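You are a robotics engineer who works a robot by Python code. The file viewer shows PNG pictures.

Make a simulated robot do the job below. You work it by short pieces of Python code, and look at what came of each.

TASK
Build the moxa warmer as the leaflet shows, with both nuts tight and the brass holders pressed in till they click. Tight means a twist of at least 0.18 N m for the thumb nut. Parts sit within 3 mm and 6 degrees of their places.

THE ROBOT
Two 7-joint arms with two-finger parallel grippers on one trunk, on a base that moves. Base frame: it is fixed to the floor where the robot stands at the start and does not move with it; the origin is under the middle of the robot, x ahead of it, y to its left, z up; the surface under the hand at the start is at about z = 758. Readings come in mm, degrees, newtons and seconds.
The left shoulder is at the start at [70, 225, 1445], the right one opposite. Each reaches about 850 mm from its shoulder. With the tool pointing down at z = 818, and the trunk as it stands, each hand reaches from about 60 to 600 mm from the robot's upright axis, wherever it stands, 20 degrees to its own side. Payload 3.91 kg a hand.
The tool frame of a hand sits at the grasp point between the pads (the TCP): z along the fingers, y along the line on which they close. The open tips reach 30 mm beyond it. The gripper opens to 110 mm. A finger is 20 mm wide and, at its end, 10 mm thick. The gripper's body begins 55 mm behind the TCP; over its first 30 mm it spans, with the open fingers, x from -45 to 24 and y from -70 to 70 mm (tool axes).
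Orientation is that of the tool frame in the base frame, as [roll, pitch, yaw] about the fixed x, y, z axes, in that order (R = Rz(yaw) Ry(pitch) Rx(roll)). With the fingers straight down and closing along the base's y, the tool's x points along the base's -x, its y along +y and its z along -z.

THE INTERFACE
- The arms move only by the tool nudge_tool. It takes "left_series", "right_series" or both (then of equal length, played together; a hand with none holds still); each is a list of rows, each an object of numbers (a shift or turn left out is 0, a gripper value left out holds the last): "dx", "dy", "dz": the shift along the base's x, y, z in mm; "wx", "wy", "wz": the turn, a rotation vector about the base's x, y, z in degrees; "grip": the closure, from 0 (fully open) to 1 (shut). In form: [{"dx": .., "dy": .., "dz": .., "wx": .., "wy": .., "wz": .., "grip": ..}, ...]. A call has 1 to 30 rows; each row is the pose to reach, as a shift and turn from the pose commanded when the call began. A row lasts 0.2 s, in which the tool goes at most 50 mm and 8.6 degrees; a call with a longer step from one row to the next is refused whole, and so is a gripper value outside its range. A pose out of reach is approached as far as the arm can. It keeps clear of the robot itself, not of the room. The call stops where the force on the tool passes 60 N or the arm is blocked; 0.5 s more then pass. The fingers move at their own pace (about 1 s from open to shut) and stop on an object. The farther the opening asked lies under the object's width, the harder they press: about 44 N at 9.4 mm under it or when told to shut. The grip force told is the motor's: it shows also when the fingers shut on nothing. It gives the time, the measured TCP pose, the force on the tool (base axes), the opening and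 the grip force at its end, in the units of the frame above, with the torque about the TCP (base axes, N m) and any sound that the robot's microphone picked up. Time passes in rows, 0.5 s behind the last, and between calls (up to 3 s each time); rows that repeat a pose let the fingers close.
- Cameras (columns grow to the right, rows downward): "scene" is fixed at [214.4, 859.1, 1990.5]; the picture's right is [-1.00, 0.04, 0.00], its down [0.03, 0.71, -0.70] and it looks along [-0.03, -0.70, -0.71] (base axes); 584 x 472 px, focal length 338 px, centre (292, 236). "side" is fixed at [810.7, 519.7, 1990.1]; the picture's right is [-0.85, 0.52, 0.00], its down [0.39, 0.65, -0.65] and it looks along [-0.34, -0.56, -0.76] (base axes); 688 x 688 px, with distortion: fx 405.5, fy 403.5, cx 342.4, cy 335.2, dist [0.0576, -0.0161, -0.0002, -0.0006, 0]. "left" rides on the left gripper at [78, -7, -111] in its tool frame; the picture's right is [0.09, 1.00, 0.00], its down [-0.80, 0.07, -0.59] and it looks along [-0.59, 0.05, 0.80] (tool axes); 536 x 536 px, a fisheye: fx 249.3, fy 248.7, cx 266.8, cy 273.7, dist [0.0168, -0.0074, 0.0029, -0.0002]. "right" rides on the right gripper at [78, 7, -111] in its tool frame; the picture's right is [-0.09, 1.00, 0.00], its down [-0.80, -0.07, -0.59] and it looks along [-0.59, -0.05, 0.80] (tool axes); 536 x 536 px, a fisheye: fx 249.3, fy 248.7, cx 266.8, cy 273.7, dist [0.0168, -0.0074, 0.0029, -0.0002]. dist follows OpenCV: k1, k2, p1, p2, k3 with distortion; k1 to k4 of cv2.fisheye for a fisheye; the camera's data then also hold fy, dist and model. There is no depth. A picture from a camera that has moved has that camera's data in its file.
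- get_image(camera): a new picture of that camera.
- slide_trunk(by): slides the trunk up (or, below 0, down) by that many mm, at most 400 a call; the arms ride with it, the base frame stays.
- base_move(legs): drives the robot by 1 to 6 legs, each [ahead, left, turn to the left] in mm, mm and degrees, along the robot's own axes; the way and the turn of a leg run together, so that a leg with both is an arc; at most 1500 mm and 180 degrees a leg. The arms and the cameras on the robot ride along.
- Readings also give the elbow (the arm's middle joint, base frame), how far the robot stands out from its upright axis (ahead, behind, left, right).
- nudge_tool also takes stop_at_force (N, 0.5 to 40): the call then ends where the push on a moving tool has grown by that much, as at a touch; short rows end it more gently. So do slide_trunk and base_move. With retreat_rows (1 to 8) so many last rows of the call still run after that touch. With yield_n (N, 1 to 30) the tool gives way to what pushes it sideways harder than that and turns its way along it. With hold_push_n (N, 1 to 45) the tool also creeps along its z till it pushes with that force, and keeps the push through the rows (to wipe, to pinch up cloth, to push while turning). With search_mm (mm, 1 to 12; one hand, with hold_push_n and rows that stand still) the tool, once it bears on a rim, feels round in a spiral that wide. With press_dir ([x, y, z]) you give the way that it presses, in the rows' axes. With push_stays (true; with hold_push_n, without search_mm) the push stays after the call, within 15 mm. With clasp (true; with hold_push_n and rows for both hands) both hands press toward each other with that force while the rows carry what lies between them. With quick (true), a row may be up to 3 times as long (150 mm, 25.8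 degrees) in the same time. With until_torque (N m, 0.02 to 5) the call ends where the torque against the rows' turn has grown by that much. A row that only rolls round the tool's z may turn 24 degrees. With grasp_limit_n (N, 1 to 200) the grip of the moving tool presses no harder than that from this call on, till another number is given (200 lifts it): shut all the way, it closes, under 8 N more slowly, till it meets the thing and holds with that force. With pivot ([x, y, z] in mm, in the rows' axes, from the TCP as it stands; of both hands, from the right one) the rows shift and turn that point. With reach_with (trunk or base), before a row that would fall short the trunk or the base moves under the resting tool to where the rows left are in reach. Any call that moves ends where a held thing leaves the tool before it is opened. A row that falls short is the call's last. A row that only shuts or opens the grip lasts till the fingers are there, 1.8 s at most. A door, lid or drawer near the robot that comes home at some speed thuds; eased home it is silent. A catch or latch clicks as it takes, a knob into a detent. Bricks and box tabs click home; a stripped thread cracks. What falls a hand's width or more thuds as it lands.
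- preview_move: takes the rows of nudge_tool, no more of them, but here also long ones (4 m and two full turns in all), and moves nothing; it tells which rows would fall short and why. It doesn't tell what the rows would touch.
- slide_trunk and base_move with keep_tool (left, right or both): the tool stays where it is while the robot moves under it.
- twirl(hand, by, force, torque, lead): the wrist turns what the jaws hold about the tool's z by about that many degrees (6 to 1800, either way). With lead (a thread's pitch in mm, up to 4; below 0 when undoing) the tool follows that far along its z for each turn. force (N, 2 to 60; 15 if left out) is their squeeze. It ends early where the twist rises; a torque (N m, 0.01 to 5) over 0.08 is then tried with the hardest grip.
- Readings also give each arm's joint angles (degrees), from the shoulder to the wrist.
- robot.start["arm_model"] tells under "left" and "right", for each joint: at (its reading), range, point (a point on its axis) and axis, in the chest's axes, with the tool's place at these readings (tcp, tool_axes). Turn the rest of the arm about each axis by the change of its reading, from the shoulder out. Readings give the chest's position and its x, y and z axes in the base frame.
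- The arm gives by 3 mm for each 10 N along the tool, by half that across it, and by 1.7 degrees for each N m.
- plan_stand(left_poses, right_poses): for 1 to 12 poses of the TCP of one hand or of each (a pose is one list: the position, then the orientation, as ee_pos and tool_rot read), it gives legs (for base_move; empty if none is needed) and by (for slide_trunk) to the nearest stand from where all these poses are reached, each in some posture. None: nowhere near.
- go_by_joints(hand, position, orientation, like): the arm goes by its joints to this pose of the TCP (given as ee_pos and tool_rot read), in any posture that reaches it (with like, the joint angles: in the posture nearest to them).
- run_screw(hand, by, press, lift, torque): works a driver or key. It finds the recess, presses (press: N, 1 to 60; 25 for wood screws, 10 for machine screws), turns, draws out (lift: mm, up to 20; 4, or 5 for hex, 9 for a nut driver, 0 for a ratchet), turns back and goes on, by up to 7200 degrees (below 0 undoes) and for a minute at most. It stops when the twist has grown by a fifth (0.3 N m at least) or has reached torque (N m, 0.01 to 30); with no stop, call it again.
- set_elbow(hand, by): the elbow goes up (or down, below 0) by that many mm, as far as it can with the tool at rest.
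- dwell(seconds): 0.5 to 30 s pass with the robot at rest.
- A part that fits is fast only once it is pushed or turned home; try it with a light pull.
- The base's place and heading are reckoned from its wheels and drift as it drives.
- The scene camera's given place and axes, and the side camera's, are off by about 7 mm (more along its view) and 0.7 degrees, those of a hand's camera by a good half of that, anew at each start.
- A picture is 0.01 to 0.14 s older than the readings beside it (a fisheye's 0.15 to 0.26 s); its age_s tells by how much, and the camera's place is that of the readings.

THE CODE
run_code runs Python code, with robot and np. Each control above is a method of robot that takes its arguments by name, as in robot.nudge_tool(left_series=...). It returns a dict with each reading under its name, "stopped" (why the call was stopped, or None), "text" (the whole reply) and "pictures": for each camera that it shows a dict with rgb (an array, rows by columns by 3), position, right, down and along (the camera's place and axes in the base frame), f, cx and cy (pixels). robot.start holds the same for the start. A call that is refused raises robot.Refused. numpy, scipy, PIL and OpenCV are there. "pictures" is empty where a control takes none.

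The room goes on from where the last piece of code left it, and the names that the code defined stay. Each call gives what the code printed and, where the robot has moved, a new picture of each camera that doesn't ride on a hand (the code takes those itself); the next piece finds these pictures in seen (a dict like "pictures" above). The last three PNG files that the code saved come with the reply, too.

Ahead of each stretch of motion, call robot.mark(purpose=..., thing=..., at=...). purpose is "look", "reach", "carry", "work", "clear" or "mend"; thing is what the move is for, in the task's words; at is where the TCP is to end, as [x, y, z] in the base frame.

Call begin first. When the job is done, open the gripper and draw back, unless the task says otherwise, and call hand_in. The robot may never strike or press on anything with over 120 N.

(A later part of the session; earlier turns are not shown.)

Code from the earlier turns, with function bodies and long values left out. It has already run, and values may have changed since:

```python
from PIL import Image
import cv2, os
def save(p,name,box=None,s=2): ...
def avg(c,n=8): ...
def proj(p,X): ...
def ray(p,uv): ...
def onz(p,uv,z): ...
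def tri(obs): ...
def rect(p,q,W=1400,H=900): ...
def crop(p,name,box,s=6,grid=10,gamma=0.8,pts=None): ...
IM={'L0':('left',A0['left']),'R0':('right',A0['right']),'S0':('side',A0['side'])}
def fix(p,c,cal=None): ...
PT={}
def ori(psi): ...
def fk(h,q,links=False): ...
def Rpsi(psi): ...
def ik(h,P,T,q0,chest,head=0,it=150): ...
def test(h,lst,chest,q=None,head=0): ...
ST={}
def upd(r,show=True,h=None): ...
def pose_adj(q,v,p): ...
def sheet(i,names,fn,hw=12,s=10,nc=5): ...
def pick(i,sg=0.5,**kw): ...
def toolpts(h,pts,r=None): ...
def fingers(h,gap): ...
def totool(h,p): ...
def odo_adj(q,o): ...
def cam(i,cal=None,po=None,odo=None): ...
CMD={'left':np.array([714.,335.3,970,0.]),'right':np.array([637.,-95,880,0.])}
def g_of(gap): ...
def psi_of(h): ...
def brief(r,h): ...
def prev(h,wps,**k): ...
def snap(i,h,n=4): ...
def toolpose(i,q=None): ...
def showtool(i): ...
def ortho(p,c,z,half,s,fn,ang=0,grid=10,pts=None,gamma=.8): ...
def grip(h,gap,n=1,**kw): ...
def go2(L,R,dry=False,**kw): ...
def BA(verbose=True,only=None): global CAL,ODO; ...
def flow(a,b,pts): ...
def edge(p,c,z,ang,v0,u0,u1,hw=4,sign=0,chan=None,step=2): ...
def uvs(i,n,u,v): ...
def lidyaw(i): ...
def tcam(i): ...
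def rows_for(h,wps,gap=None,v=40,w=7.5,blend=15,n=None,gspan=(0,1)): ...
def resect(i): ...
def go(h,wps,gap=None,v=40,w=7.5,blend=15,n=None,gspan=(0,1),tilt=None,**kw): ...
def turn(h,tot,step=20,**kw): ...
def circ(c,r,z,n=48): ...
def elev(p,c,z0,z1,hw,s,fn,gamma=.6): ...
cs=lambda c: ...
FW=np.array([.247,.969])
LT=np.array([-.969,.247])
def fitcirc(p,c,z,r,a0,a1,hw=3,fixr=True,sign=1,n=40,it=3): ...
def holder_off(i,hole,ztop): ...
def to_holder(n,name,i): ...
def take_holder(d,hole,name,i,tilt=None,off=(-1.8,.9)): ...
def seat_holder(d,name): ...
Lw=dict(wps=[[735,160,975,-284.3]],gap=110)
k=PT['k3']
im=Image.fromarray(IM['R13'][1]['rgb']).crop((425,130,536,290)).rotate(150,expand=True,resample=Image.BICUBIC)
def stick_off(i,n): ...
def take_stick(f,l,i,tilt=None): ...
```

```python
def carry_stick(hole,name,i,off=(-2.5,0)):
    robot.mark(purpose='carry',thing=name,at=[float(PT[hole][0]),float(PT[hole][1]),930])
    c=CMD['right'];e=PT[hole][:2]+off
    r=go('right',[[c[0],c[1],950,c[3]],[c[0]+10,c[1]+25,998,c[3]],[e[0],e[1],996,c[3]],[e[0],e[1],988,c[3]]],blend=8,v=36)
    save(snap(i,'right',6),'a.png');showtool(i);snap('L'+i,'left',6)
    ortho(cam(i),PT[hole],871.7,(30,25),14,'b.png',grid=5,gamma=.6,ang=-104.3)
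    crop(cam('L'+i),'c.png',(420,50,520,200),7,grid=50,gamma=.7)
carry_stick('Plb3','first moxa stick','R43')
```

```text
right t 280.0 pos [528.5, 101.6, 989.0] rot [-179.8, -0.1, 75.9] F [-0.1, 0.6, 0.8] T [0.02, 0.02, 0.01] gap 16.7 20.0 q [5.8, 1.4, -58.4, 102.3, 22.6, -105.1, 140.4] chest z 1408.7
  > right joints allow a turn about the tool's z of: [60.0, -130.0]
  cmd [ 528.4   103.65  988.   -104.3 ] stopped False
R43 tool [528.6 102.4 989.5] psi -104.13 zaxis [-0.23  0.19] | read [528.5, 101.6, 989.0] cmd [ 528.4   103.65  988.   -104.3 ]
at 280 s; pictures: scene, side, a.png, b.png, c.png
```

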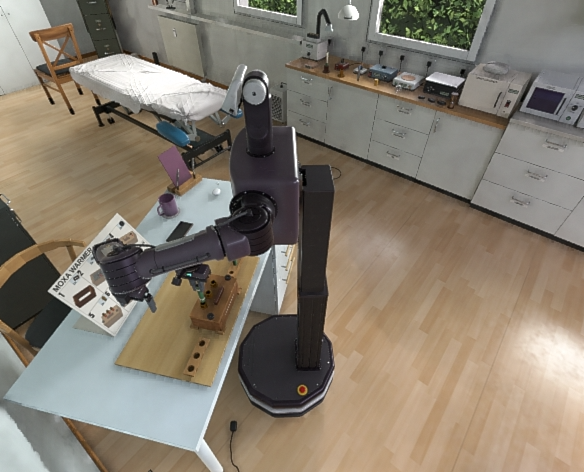

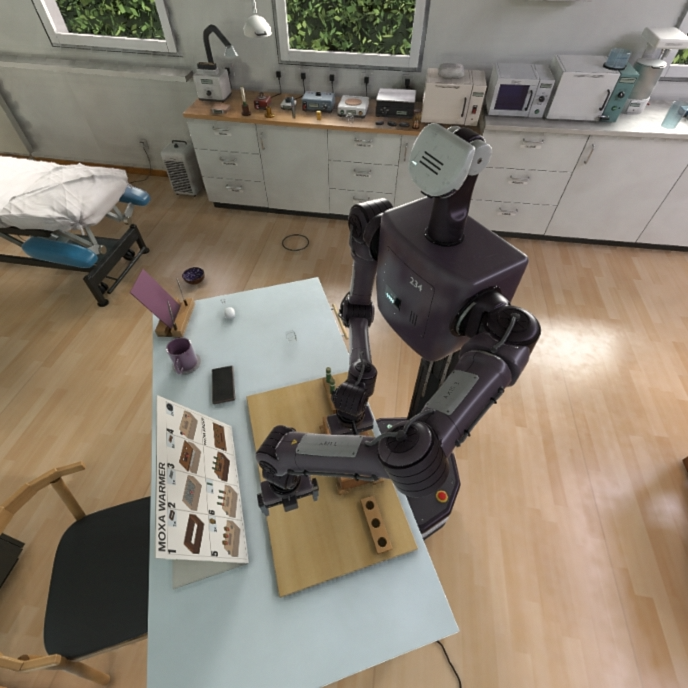

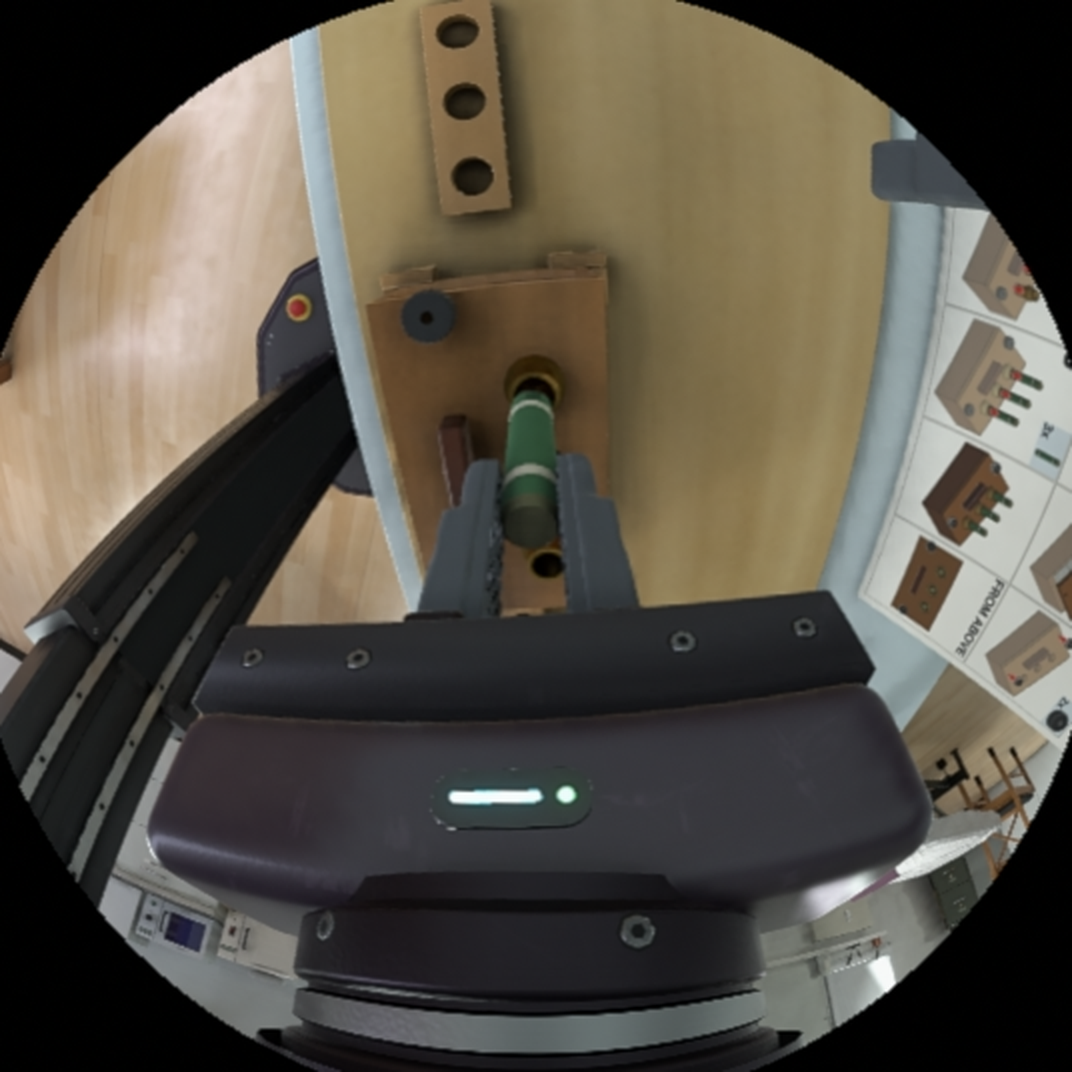

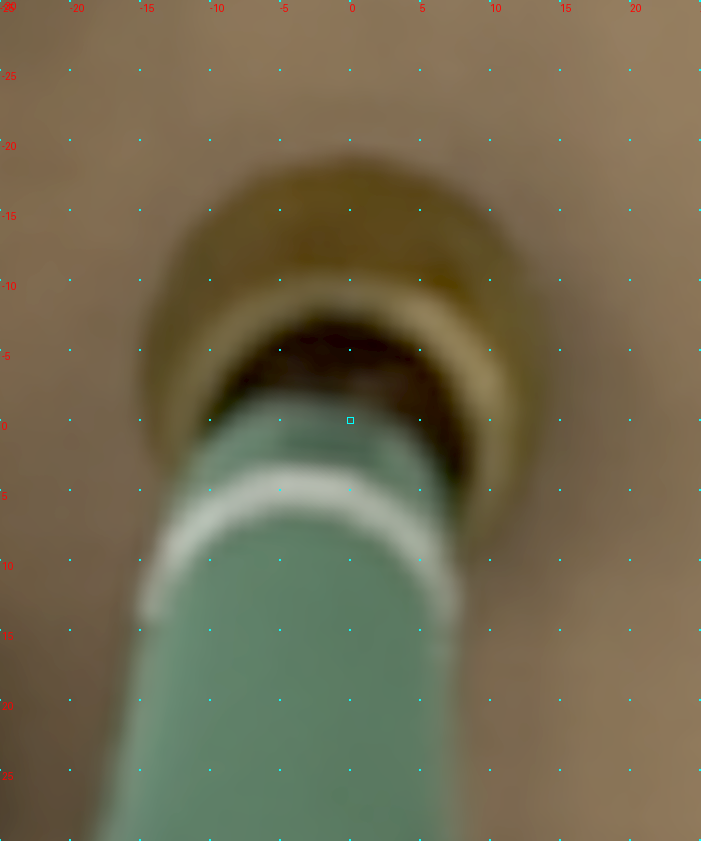

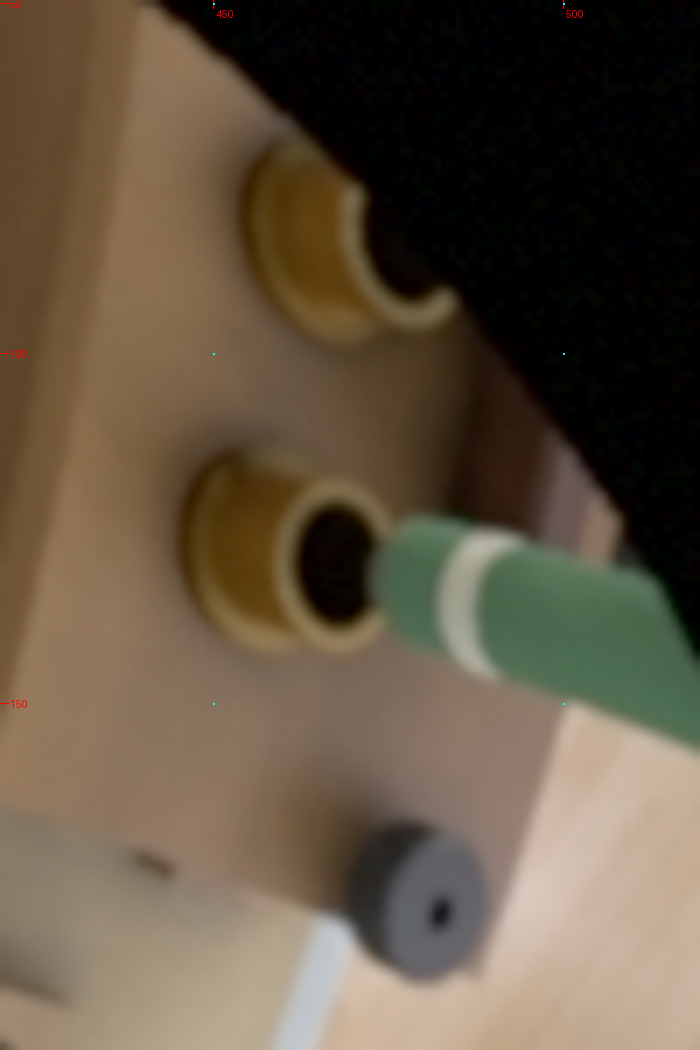

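```python
def stick_d(i,hole,inh):
    p=cam(i);hc=fitcirc(p,PT[hole],871.7,9.6,75.7-70,75.7+70,hw=3.5)
    tp,R=toolpose(i);foot=tp+R@np.array([-inh[0],inh[1],103]);d=hc[:2]-foot[:2]
    ff=fitcirc(p,foot,tp[2]-102,8.8,75.7-50,75.7+50,hw=2,sign=-1)
    print('holder',hc,'foot',foot,'foot fit',ff,'d',d,'fwd,lat',d@-FW,d@-LT);return d
d=stick_d('R43','Plb3',(.6,.2))
p=cam('LR43');hc=fitcirc(p,PT['Plb3'],871.7,9.6,-150,110);print(hc)
elev(p,hc,835,940,25,10,'a.png')
```

```text
holder [529.6  102.11   9.6    0.19] foot [528.24 102.12 886.45] foot fit [528.26 102.22   8.8    0.17] d [ 1.35 -0.01] fwd,lat -0.32633701622948547 1.3113650577342075
[532.29 103.98   9.6    0.42]
at 280 s; pictures: a.png
```

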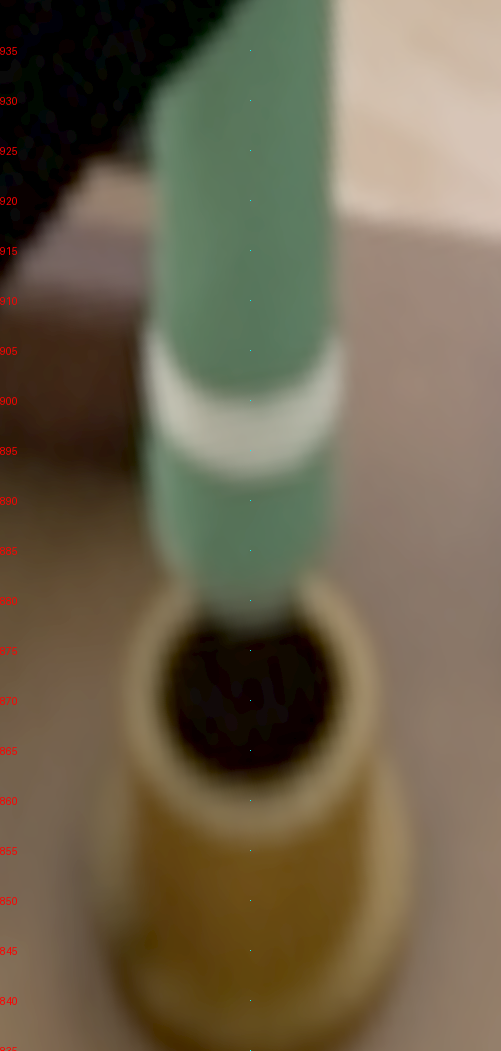

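```python
def seat_stick(d,i):
    c=CMD['right']+[d[0],d[1],0,0]
    r=go('right',[c+[0,0,-5,0],[c[0],c[1],918,c[3]]],v=4.5,blend=0,stop_at_force=7)
    save(snap(i,'right'),'a.png');snap('L'+i,'left');crop(cam('L'+i),'c.png',(420,50,520,200),5,grid=50,gamma=.7)
    return r
r=seat_stick([1.35,.3],'R44')
```

```text
right t 283.9 pos [530.5, 104.5, 929.7] rot [-179.8, 0.0, 75.9] F [0.0, 0.1, -0.6] T [-0.04, -0.03, 0.03] gap 16.7 18.9 q [2.6, -0.2, -56.5, 93.4, 23.0, -95.4, 137.5] chest z 1408.6
  > right joints allow a turn about the tool's z of: [80.0, -170.0]
  > stopped in row 17 (right hand): the force on the tool changed by as much as was asked; the commanded pose now lies on the row's line, as far along as the tool got
  cmd [ 529.75  103.95  929.7  -104.3 ] stopped True
at 284 s; pictures: scene, side, a.png, c.png
```

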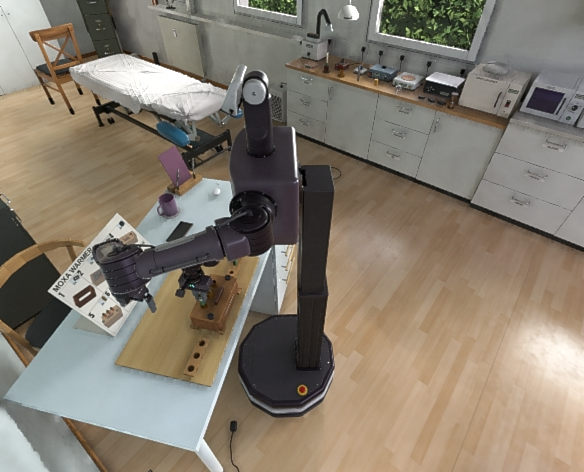

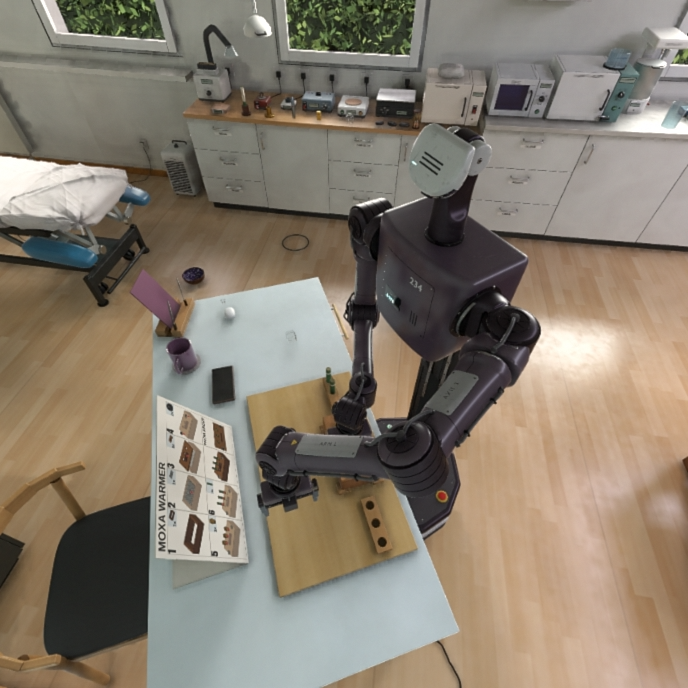

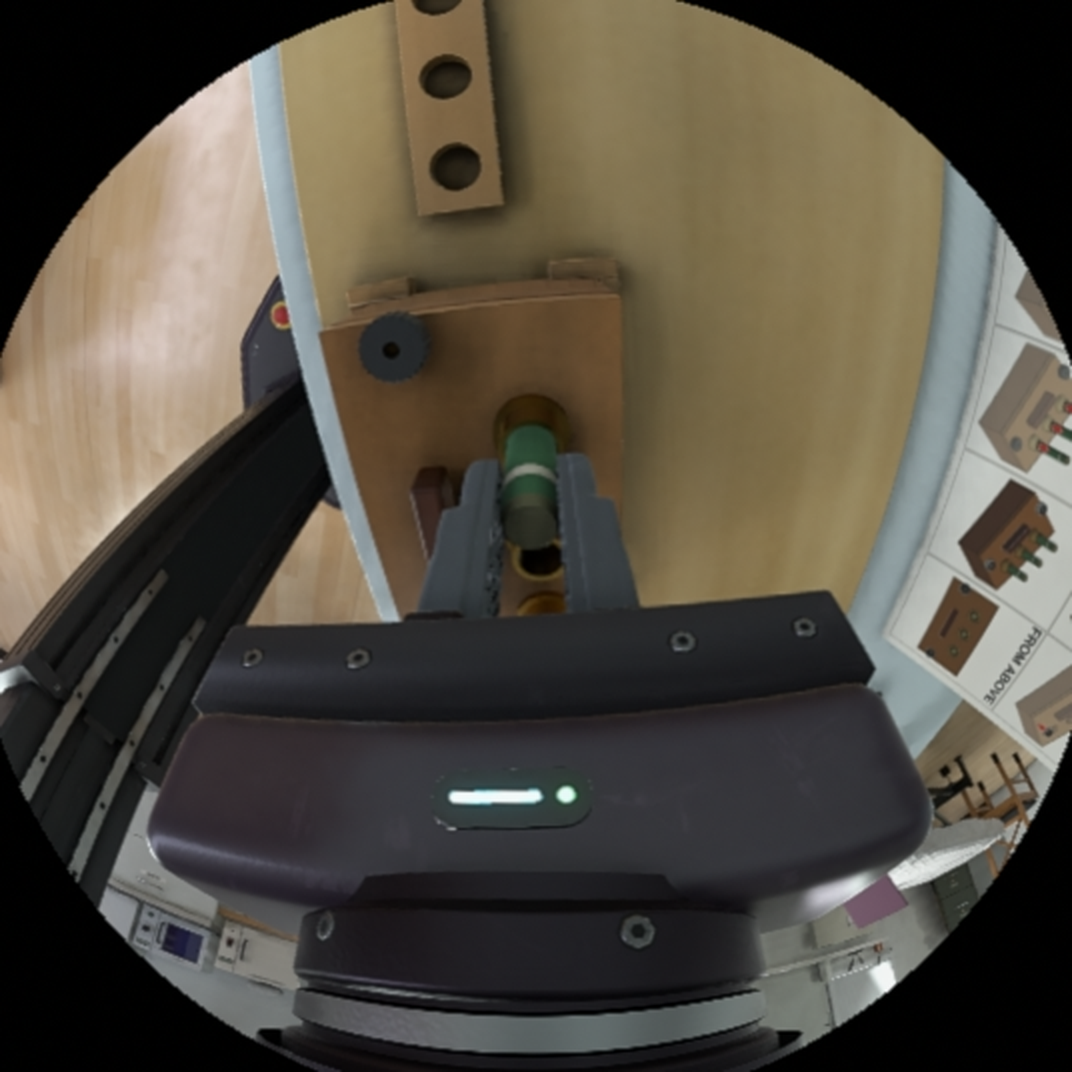

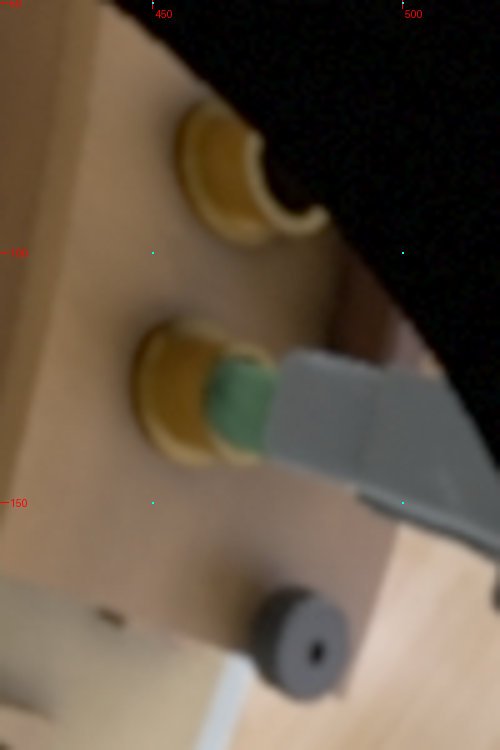

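```python
def to_stick(n,name,i):
    c=CMD['right'];robot.mark(purpose='clear',thing='moxa stick',at=[float(c[0]),float(c[1]),965])
    grip('right',40)
    e=PT[n][:2]+[.4,-1.5]
    robot.mark(purpose='reach',thing=name,at=[float(e[0]),float(e[1]),872])
    r=go('right',[[c[0],c[1],968,c[3]],[e[0]+8,e[1]+25,945,c[3]],[e[0],e[1],915,c[3]]],blend=8)
    save(snap(i,'right'),'b.png');showtool(i);stick_off(i,n)
to_stick('k2','second moxa stick','R45')
```

```text
right t 284.7 pos [529.0, 104.8, 929.8] rot [-179.7, 0.0, 75.9] F [0.6, 0.3, -0.2] T [0.0, 0.0, 0.0] gap 39.8 0.0 q [2.6, -0.2, -56.6, 93.4, 23.1, -95.4, 137.6] chest z 1408.7
  > left_mean force: [0.2, 0.13, 0.25]
  > right_mean force: [0.11, -0.62, 0.25]
  > right joints allow a turn about the tool's z of: [80.0, -170.0]
right t 287.8 pos [438.5, -153.5, 915.0] rot [-179.7, 0.0, 76.0] F [0.5, 0.2, -0.3] T [-0.02, 0.03, -0.01] gap 39.8 0.0 q [-41.4, 10.4, -17.5, 124.9, 28.2, -81.6, 96.0] chest z 1407.0
  > right joints allow a turn about the tool's z of: [130.0, -360.0]
  cmd [ 437.49 -154.19  915.   -104.3 ] stopped False
R45 tool [ 437.9 -153.6  914.6] psi -104.03 zaxis [-0.29  0.03] | read [438.5, -153.5, 915.0] cmd [ 437.49 -154.19  915.   -104.3 ]
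[ 434.85 -153.24    8.7     0.73] [-3.04  0.32] local 0.4400206404466407 -3.0289124444457687
at 288 s; pictures: scene, side, b.png, a.png
```

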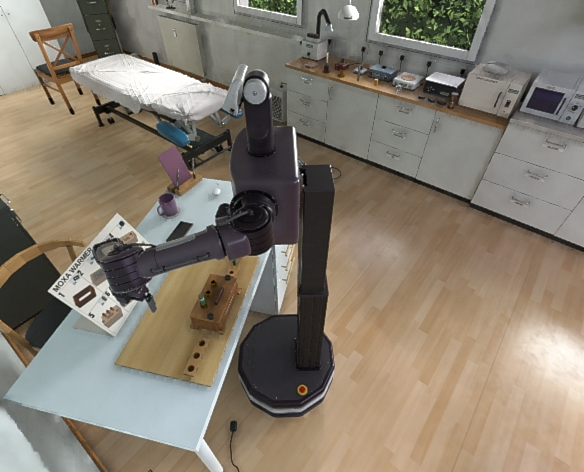

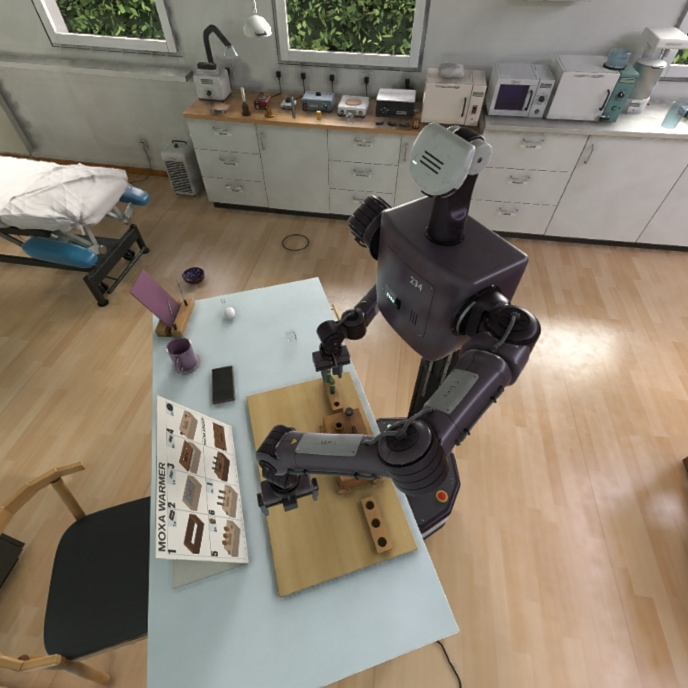

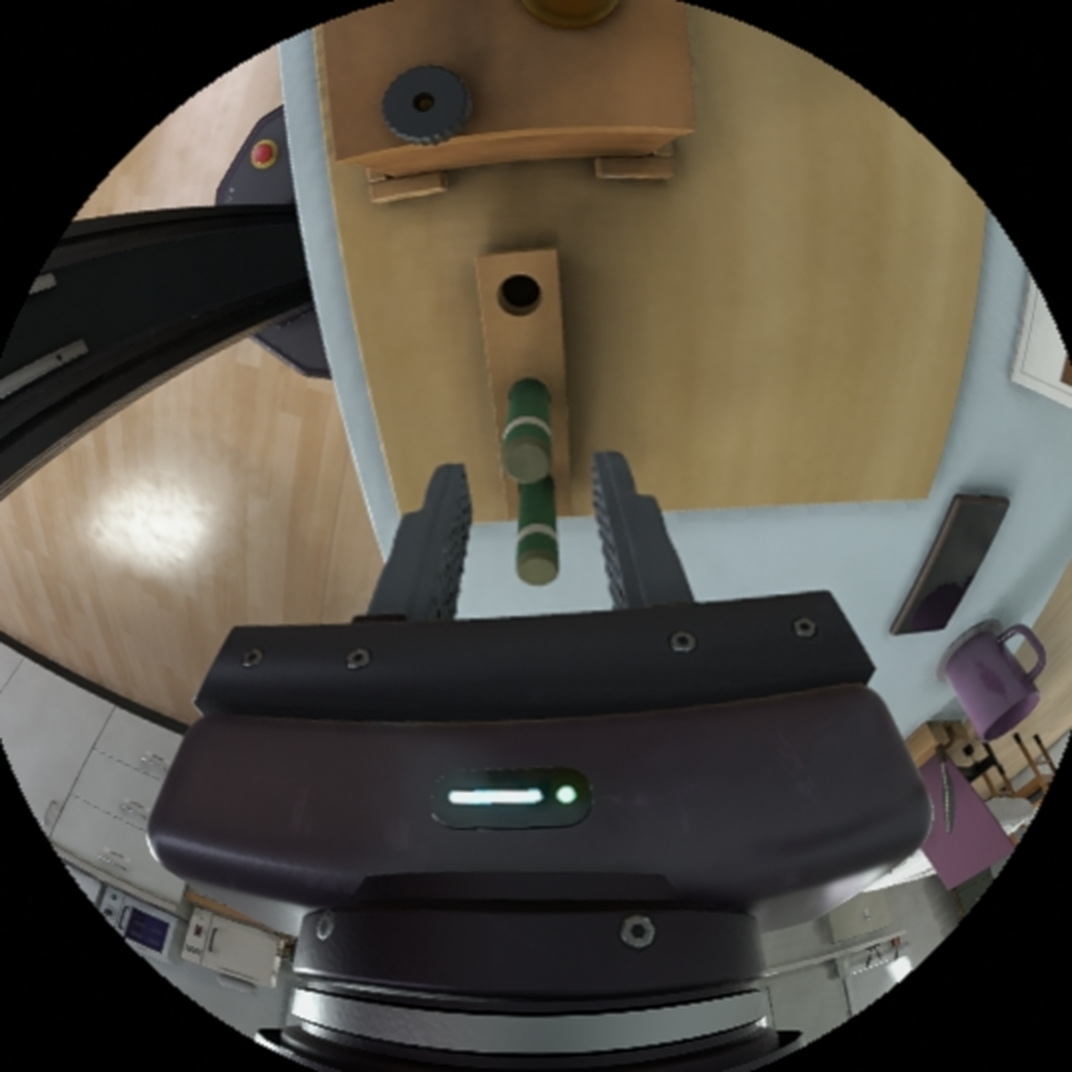

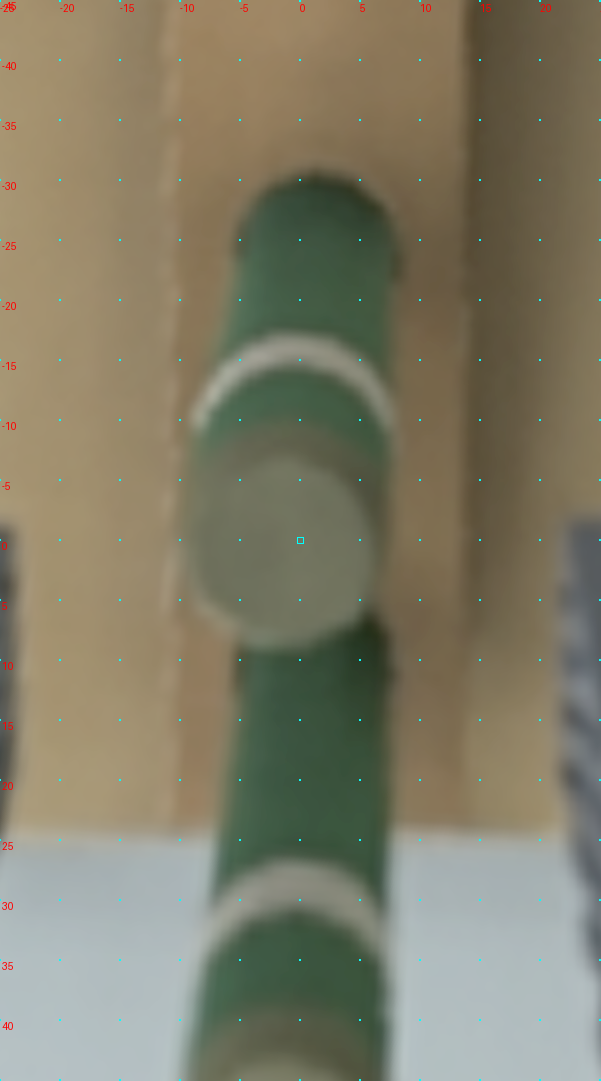

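```python
zt=take_stick(1.0,-1.4,'R46')
os.replace('a.png','grip.png')
assert 15<ST['right_finger_gap']<19
carry_stick('Plb2','second moxa stick','R47',off=(-1.3,.2))
d=stick_d('R47','Plb2',(.5,.2))
ortho(tcam('R47'),(0,0),zt,(50,25),10,'a.png',grid=5,gamma=.7)
```

```text
right t 289.0 pos [436.3, -156.0, 871.2] rot [-179.7, 0.0, 75.9] F [-0.2, 0.3, 0.1] T [0.01, 0.01, 0.0] gap 39.8 0.1 q [-41.1, 3.6, -12.8, 116.9, 22.2, -75.0, 94.5] chest z 1407.0
  > right joints allow a turn about the tool's z of: [50.0, -360.0]
  cmd [ 435.89 -154.82  872.   -104.3 ] stopped False
right t 290.7 pos [435.9, -155.6, 870.8] rot [-179.8, 0.0, 75.9] F [0.0, 0.6, 0.0] T [0.04, -0.02, 0.01] gap 17.0 20.7 q [-41.1, 3.7, -13.0, 116.8, 22.4, -74.8, 94.5] chest z 1407.0
  > left_mean force: [0.02, -0.02, -0.41]
  > right_mean force: [0.02, 0.04, 0.24]
  > right joints allow a turn about the tool's z of: [50.0, -360.0]
R46 tool [ 436.4 -154.4  870.4] psi -104.07 zaxis [-0.12 -0.07] | read [435.9, -155.6, 870.8] cmd [ 435.89 -154.82  872.   -104.3 ]
zt -2.5208408501879376
right t 294.1 pos [515.9, 53.4, 985.1] rot [-179.8, 0.0, 75.9] F [0.9, -0.2, 0.0] T [-0.01, 0.02, 0.01] gap 17.0 20.4 q [-0.1, 8.1, -54.2, 110.6, 18.8, -104.6, 140.2] chest z 1407.8
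  > right joints allow a turn about the tool's z of: [60.0, -130.0]
  cmd [ 516.87   53.66  988.   -104.3 ] stopped False
R47 tool [516.1  55.4 987.1] psi -104.16 zaxis [-0.22  0.01] | read [515.9, 53.4, 985.1] cmd [ 516.87   53.66  988.   -104.3 ]
holder [515.64  52.51   9.6    0.47] foot [515.75  54.86 884.09] foot fit [515.8   55.34   8.8    0.14] d [-0.11 -2.35] fwd,lat 2.3042020565279664 0.4725405045418072
at 294 s; pictures: scene, side, b.png, c.png, a.png
```

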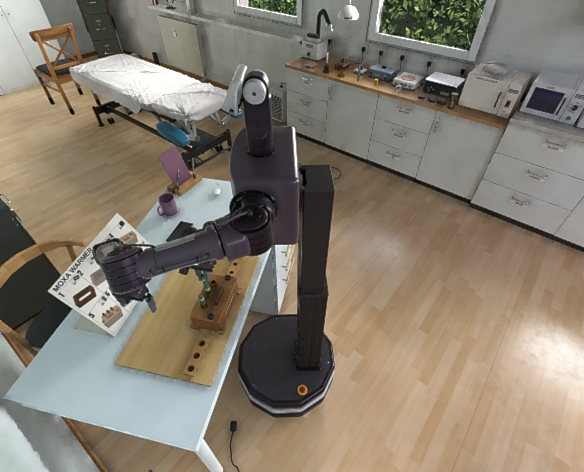

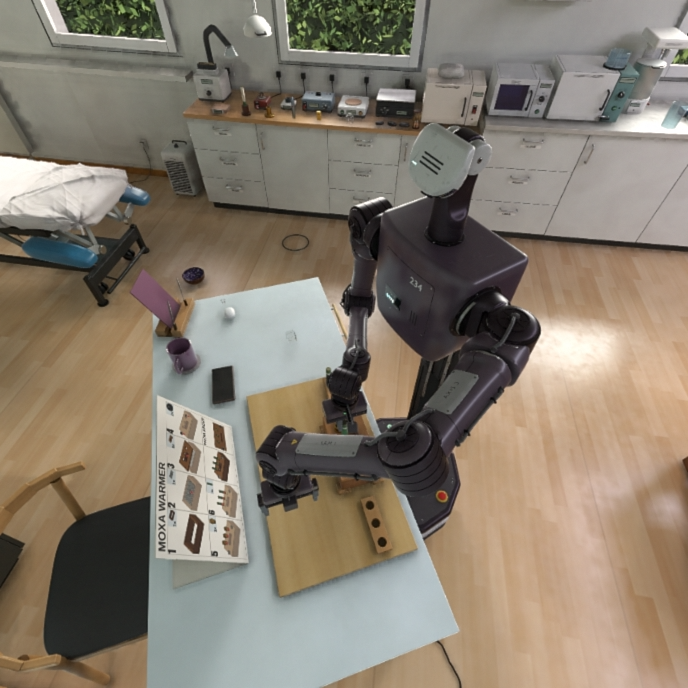

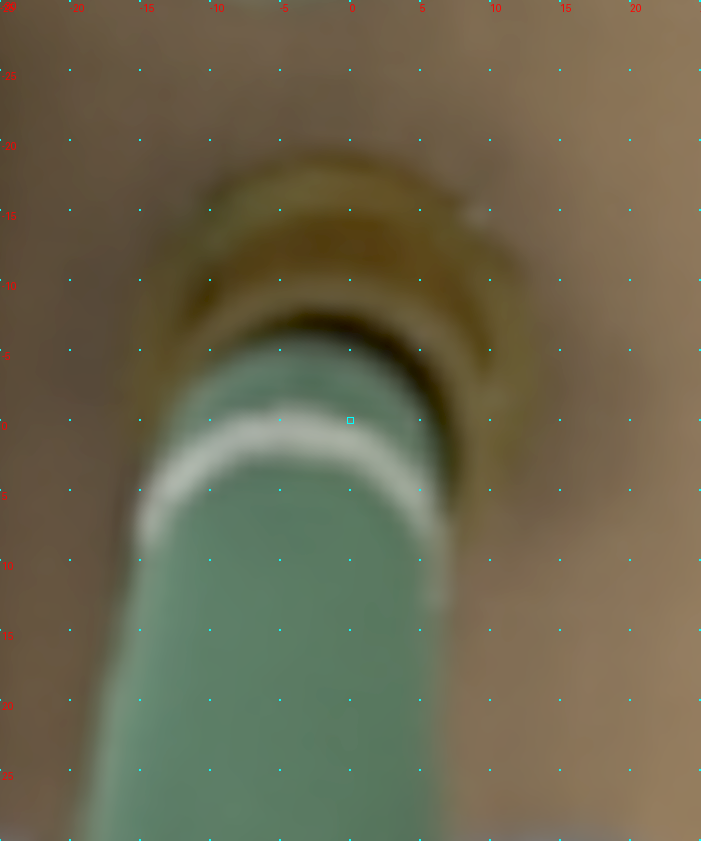

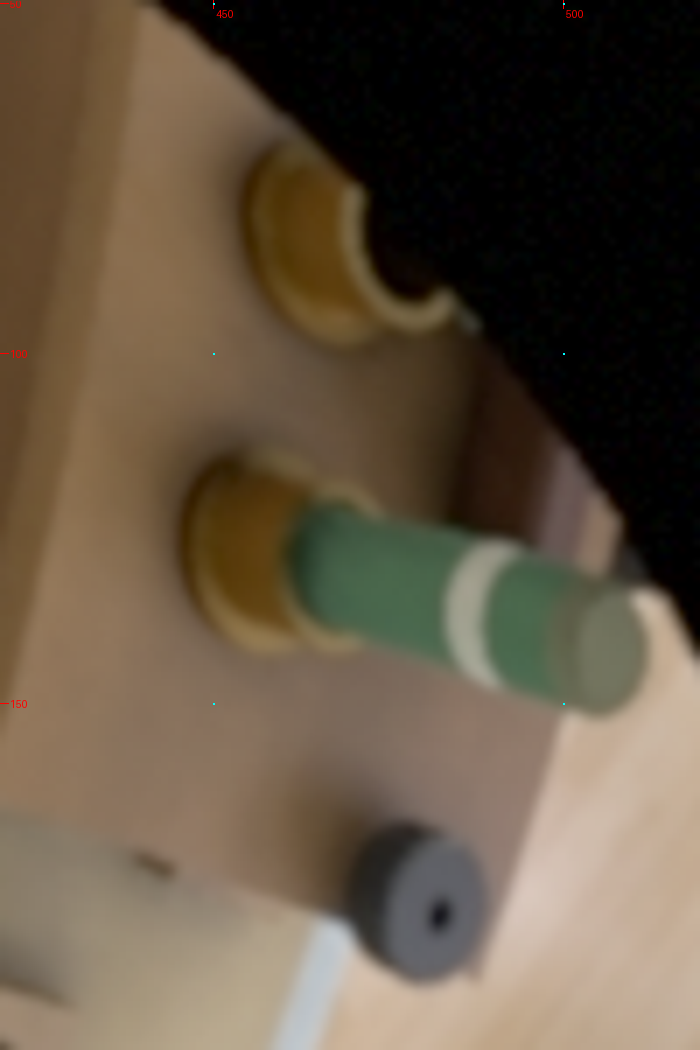

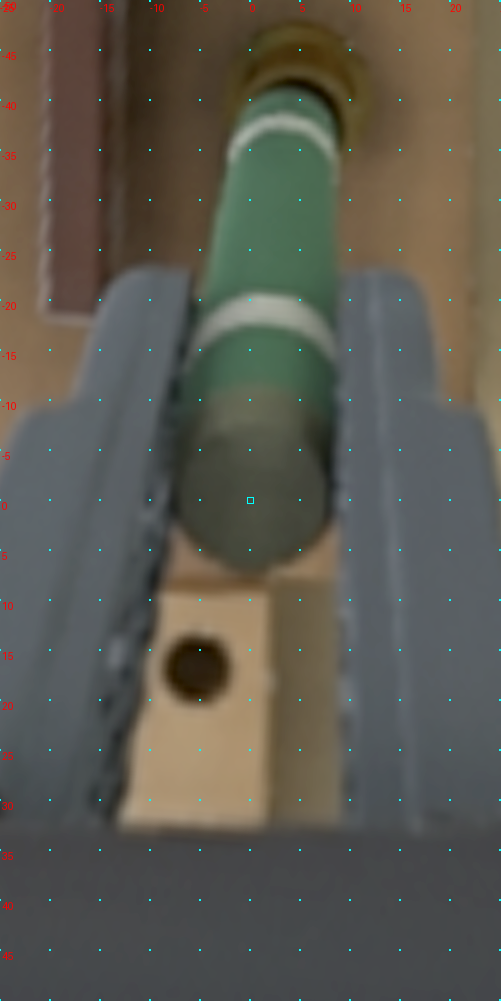

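```python
def stick_d(i,hole,inh,zt):
    p=cam(i);hc=fitcirc(p,PT[hole],871.7,9.6,75.7-60,75.7+60,hw=3.5)
    tp,R=toolpose(i);foot=tp+R@np.array([-inh[0],inh[1],-zt+97.6])
    ff=fitcirc(p,foot,tp[2]+zt-96.6,8.8,75.7-50,75.7+50,hw=2,sign=-1);d=hc[:2]-(foot[:2]+ff[:2])/2
    print('holder',hc,'foot',foot,'foot fit',ff,'d',d,'fwd,lat',d@-FW,d@-LT)
    ortho(cam(i),PT[hole],871.7,(25,25),14,'b.png',grid=5,gamma=.6,ang=-104.3);return d
r=go('right',[CMD['right']+[0,-3.2,-2.5,0]],n=3)
snap('R48','right',6);showtool('R48');d=stick_d('R48','Plb2',(-.5,.2),zt)
```

```text
right t 294.9 pos [516.2, 50.2, 983.7] rot [-179.8, 0.0, 75.9] F [-0.1, 0.9, -0.4] T [0.01, -0.02, -0.01] gap 17.0 20.3 q [-0.5, 8.4, -53.6, 110.7, 18.9, -104.3, 139.6] chest z 1407.8
  > right joints allow a turn about the tool's z of: [60.0, -130.0]
  cmd [ 516.87   50.46  985.5  -104.3 ] stopped False
R48 tool [515.8  50.7 984. ] psi -104.15 zaxis [-0.17  0.05] | read [516.2, 50.2, 983.7] cmd [ 516.87   50.46  985.5  -104.3 ]
holder [517.17  51.55   9.6    0.23] foot [515.83  51.26 883.89] foot fit [515.78  51.9    8.8    0.33] d [ 1.37 -0.03] fwd,lat -0.3062647364151227 1.3330716909339808
at 295 s; pictures: scene, side, b.png
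```

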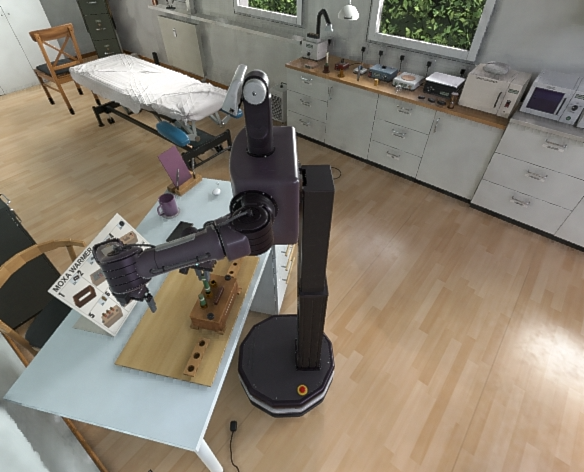

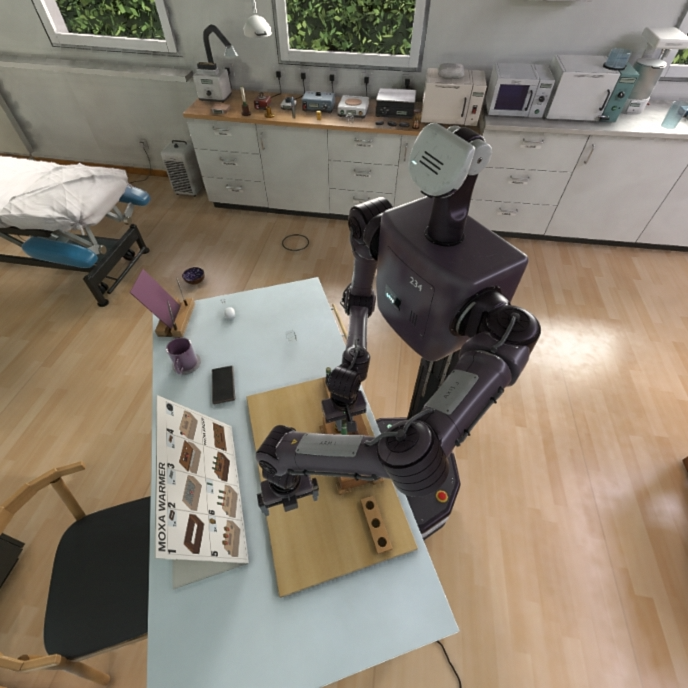

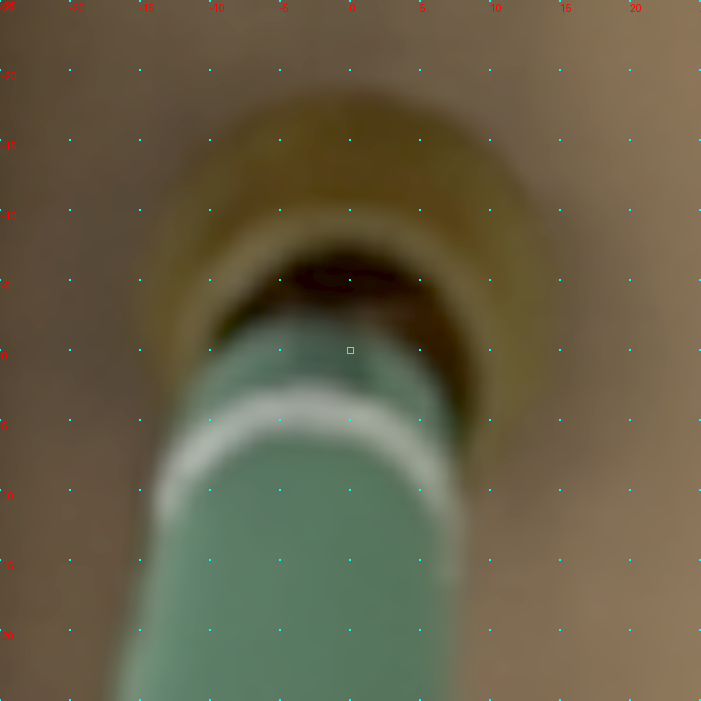

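```python
r=seat_stick([1.2,.2],'R49')
print('stick top z',r['right_ee_pos'][2]+zt)
```

```text
right t 298.6 pos [517.1, 50.6, 926.4] rot [-179.7, 0.0, 75.9] F [-0.6, 0.8, -0.3] T [0.03, -0.04, 0.01] gap 17.0 19.6 q [-3.6, 7.1, -51.7, 102.4, 19.5, -94.9, 136.6] chest z 1407.7
  > right joints allow a turn about the tool's z of: [80.0, -160.0]
  > stopped in row 16 (right hand): the force on the tool changed by as much as was asked; the commanded pose now lies on the row's line, as far along as the tool got
  cmd [ 518.07   50.66  926.4  -104.3 ] stopped True
stick top z 923.879159149812
at 299 s; pictures: scene, side, a.png, c.png
```

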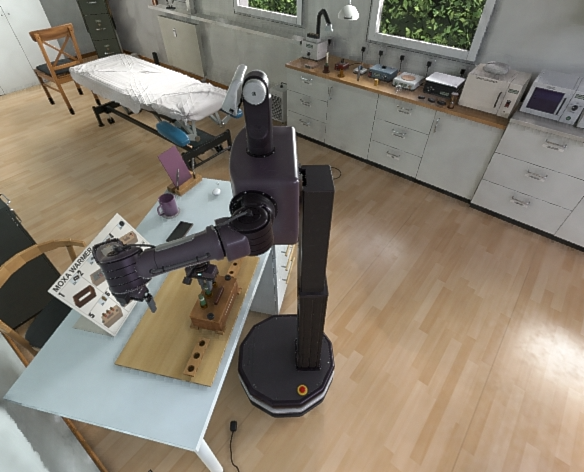

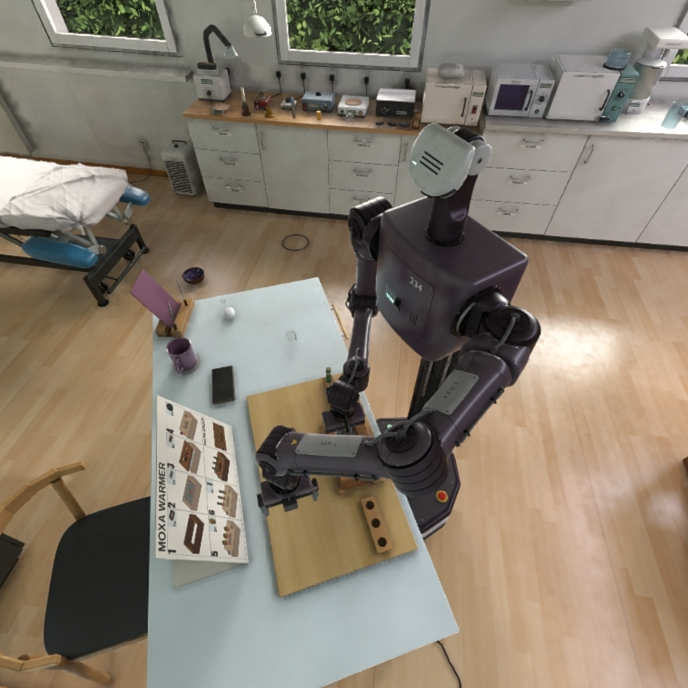

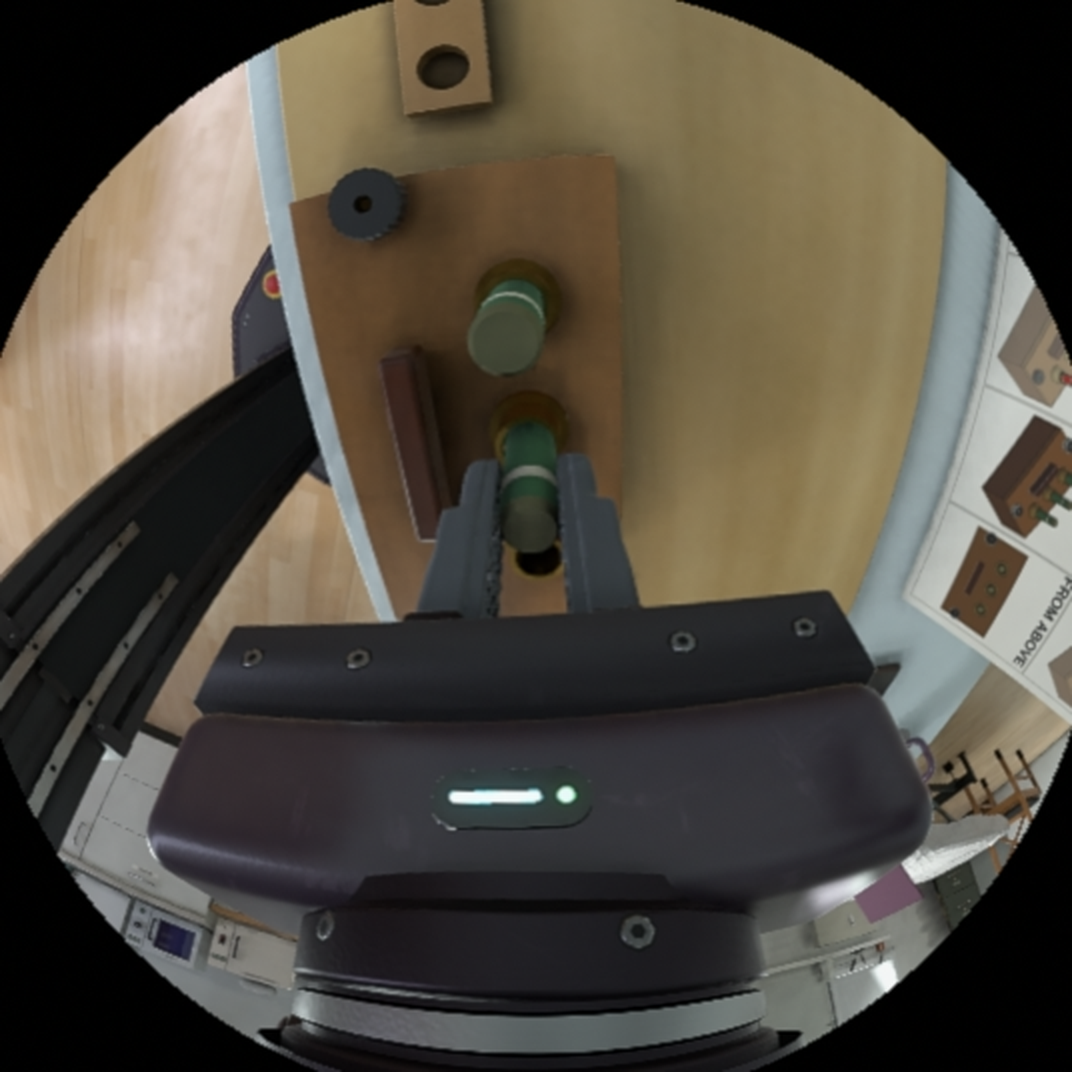

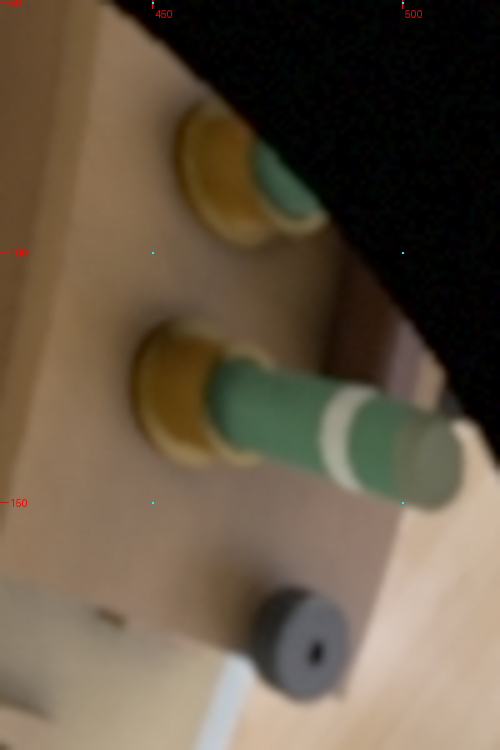

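```python
to_stick('k1','third moxa stick','R50')
```

```text
right t 299.3 pos [518.5, 50.8, 926.8] rot [-179.7, 0.0, 75.9] F [-0.3, 0.6, 0.9] T [-0.02, -0.01, 0.0] gap 40.0 0.1 q [-3.6, 6.9, -51.5, 102.2, 19.5, -94.8, 136.4] chest z 1407.8
  > left_mean force: [0.21, -0.22, -0.26]
  > right_mean force: [-0.56, 0.49, 0.22]
  > right joints allow a turn about the tool's z of: [80.0, -160.0]
right t 302.5 pos [423.7, -200.5, 915.0] rot [-179.7, 0.0, 75.9] F [-0.1, -0.3, -0.6] T [-0.01, -0.04, -0.01] gap 40.0 0.1 q [-47.0, -2.5, -3.1, 126.9, 21.5, -79.4, 83.2] chest z 1407.0
  > right joints allow a turn about the tool's z of: [90.0, -360.0]
  cmd [ 425.3  -201.68  915.   -104.3 ] stopped False
R50 tool [ 422.2 -199.4  915.8] psi -104.18 zaxis [-0.38  0.01] | read [423.7, -200.5, 915.0] cmd [ 425.3  -201.68  915.   -104.3 ]
[ 425.57 -200.4     8.7     0.93] [ 3.33 -0.97] local 0.1200774333909322 3.462391242829561
at 303 s; pictures: scene, side, b.png, a.png
```

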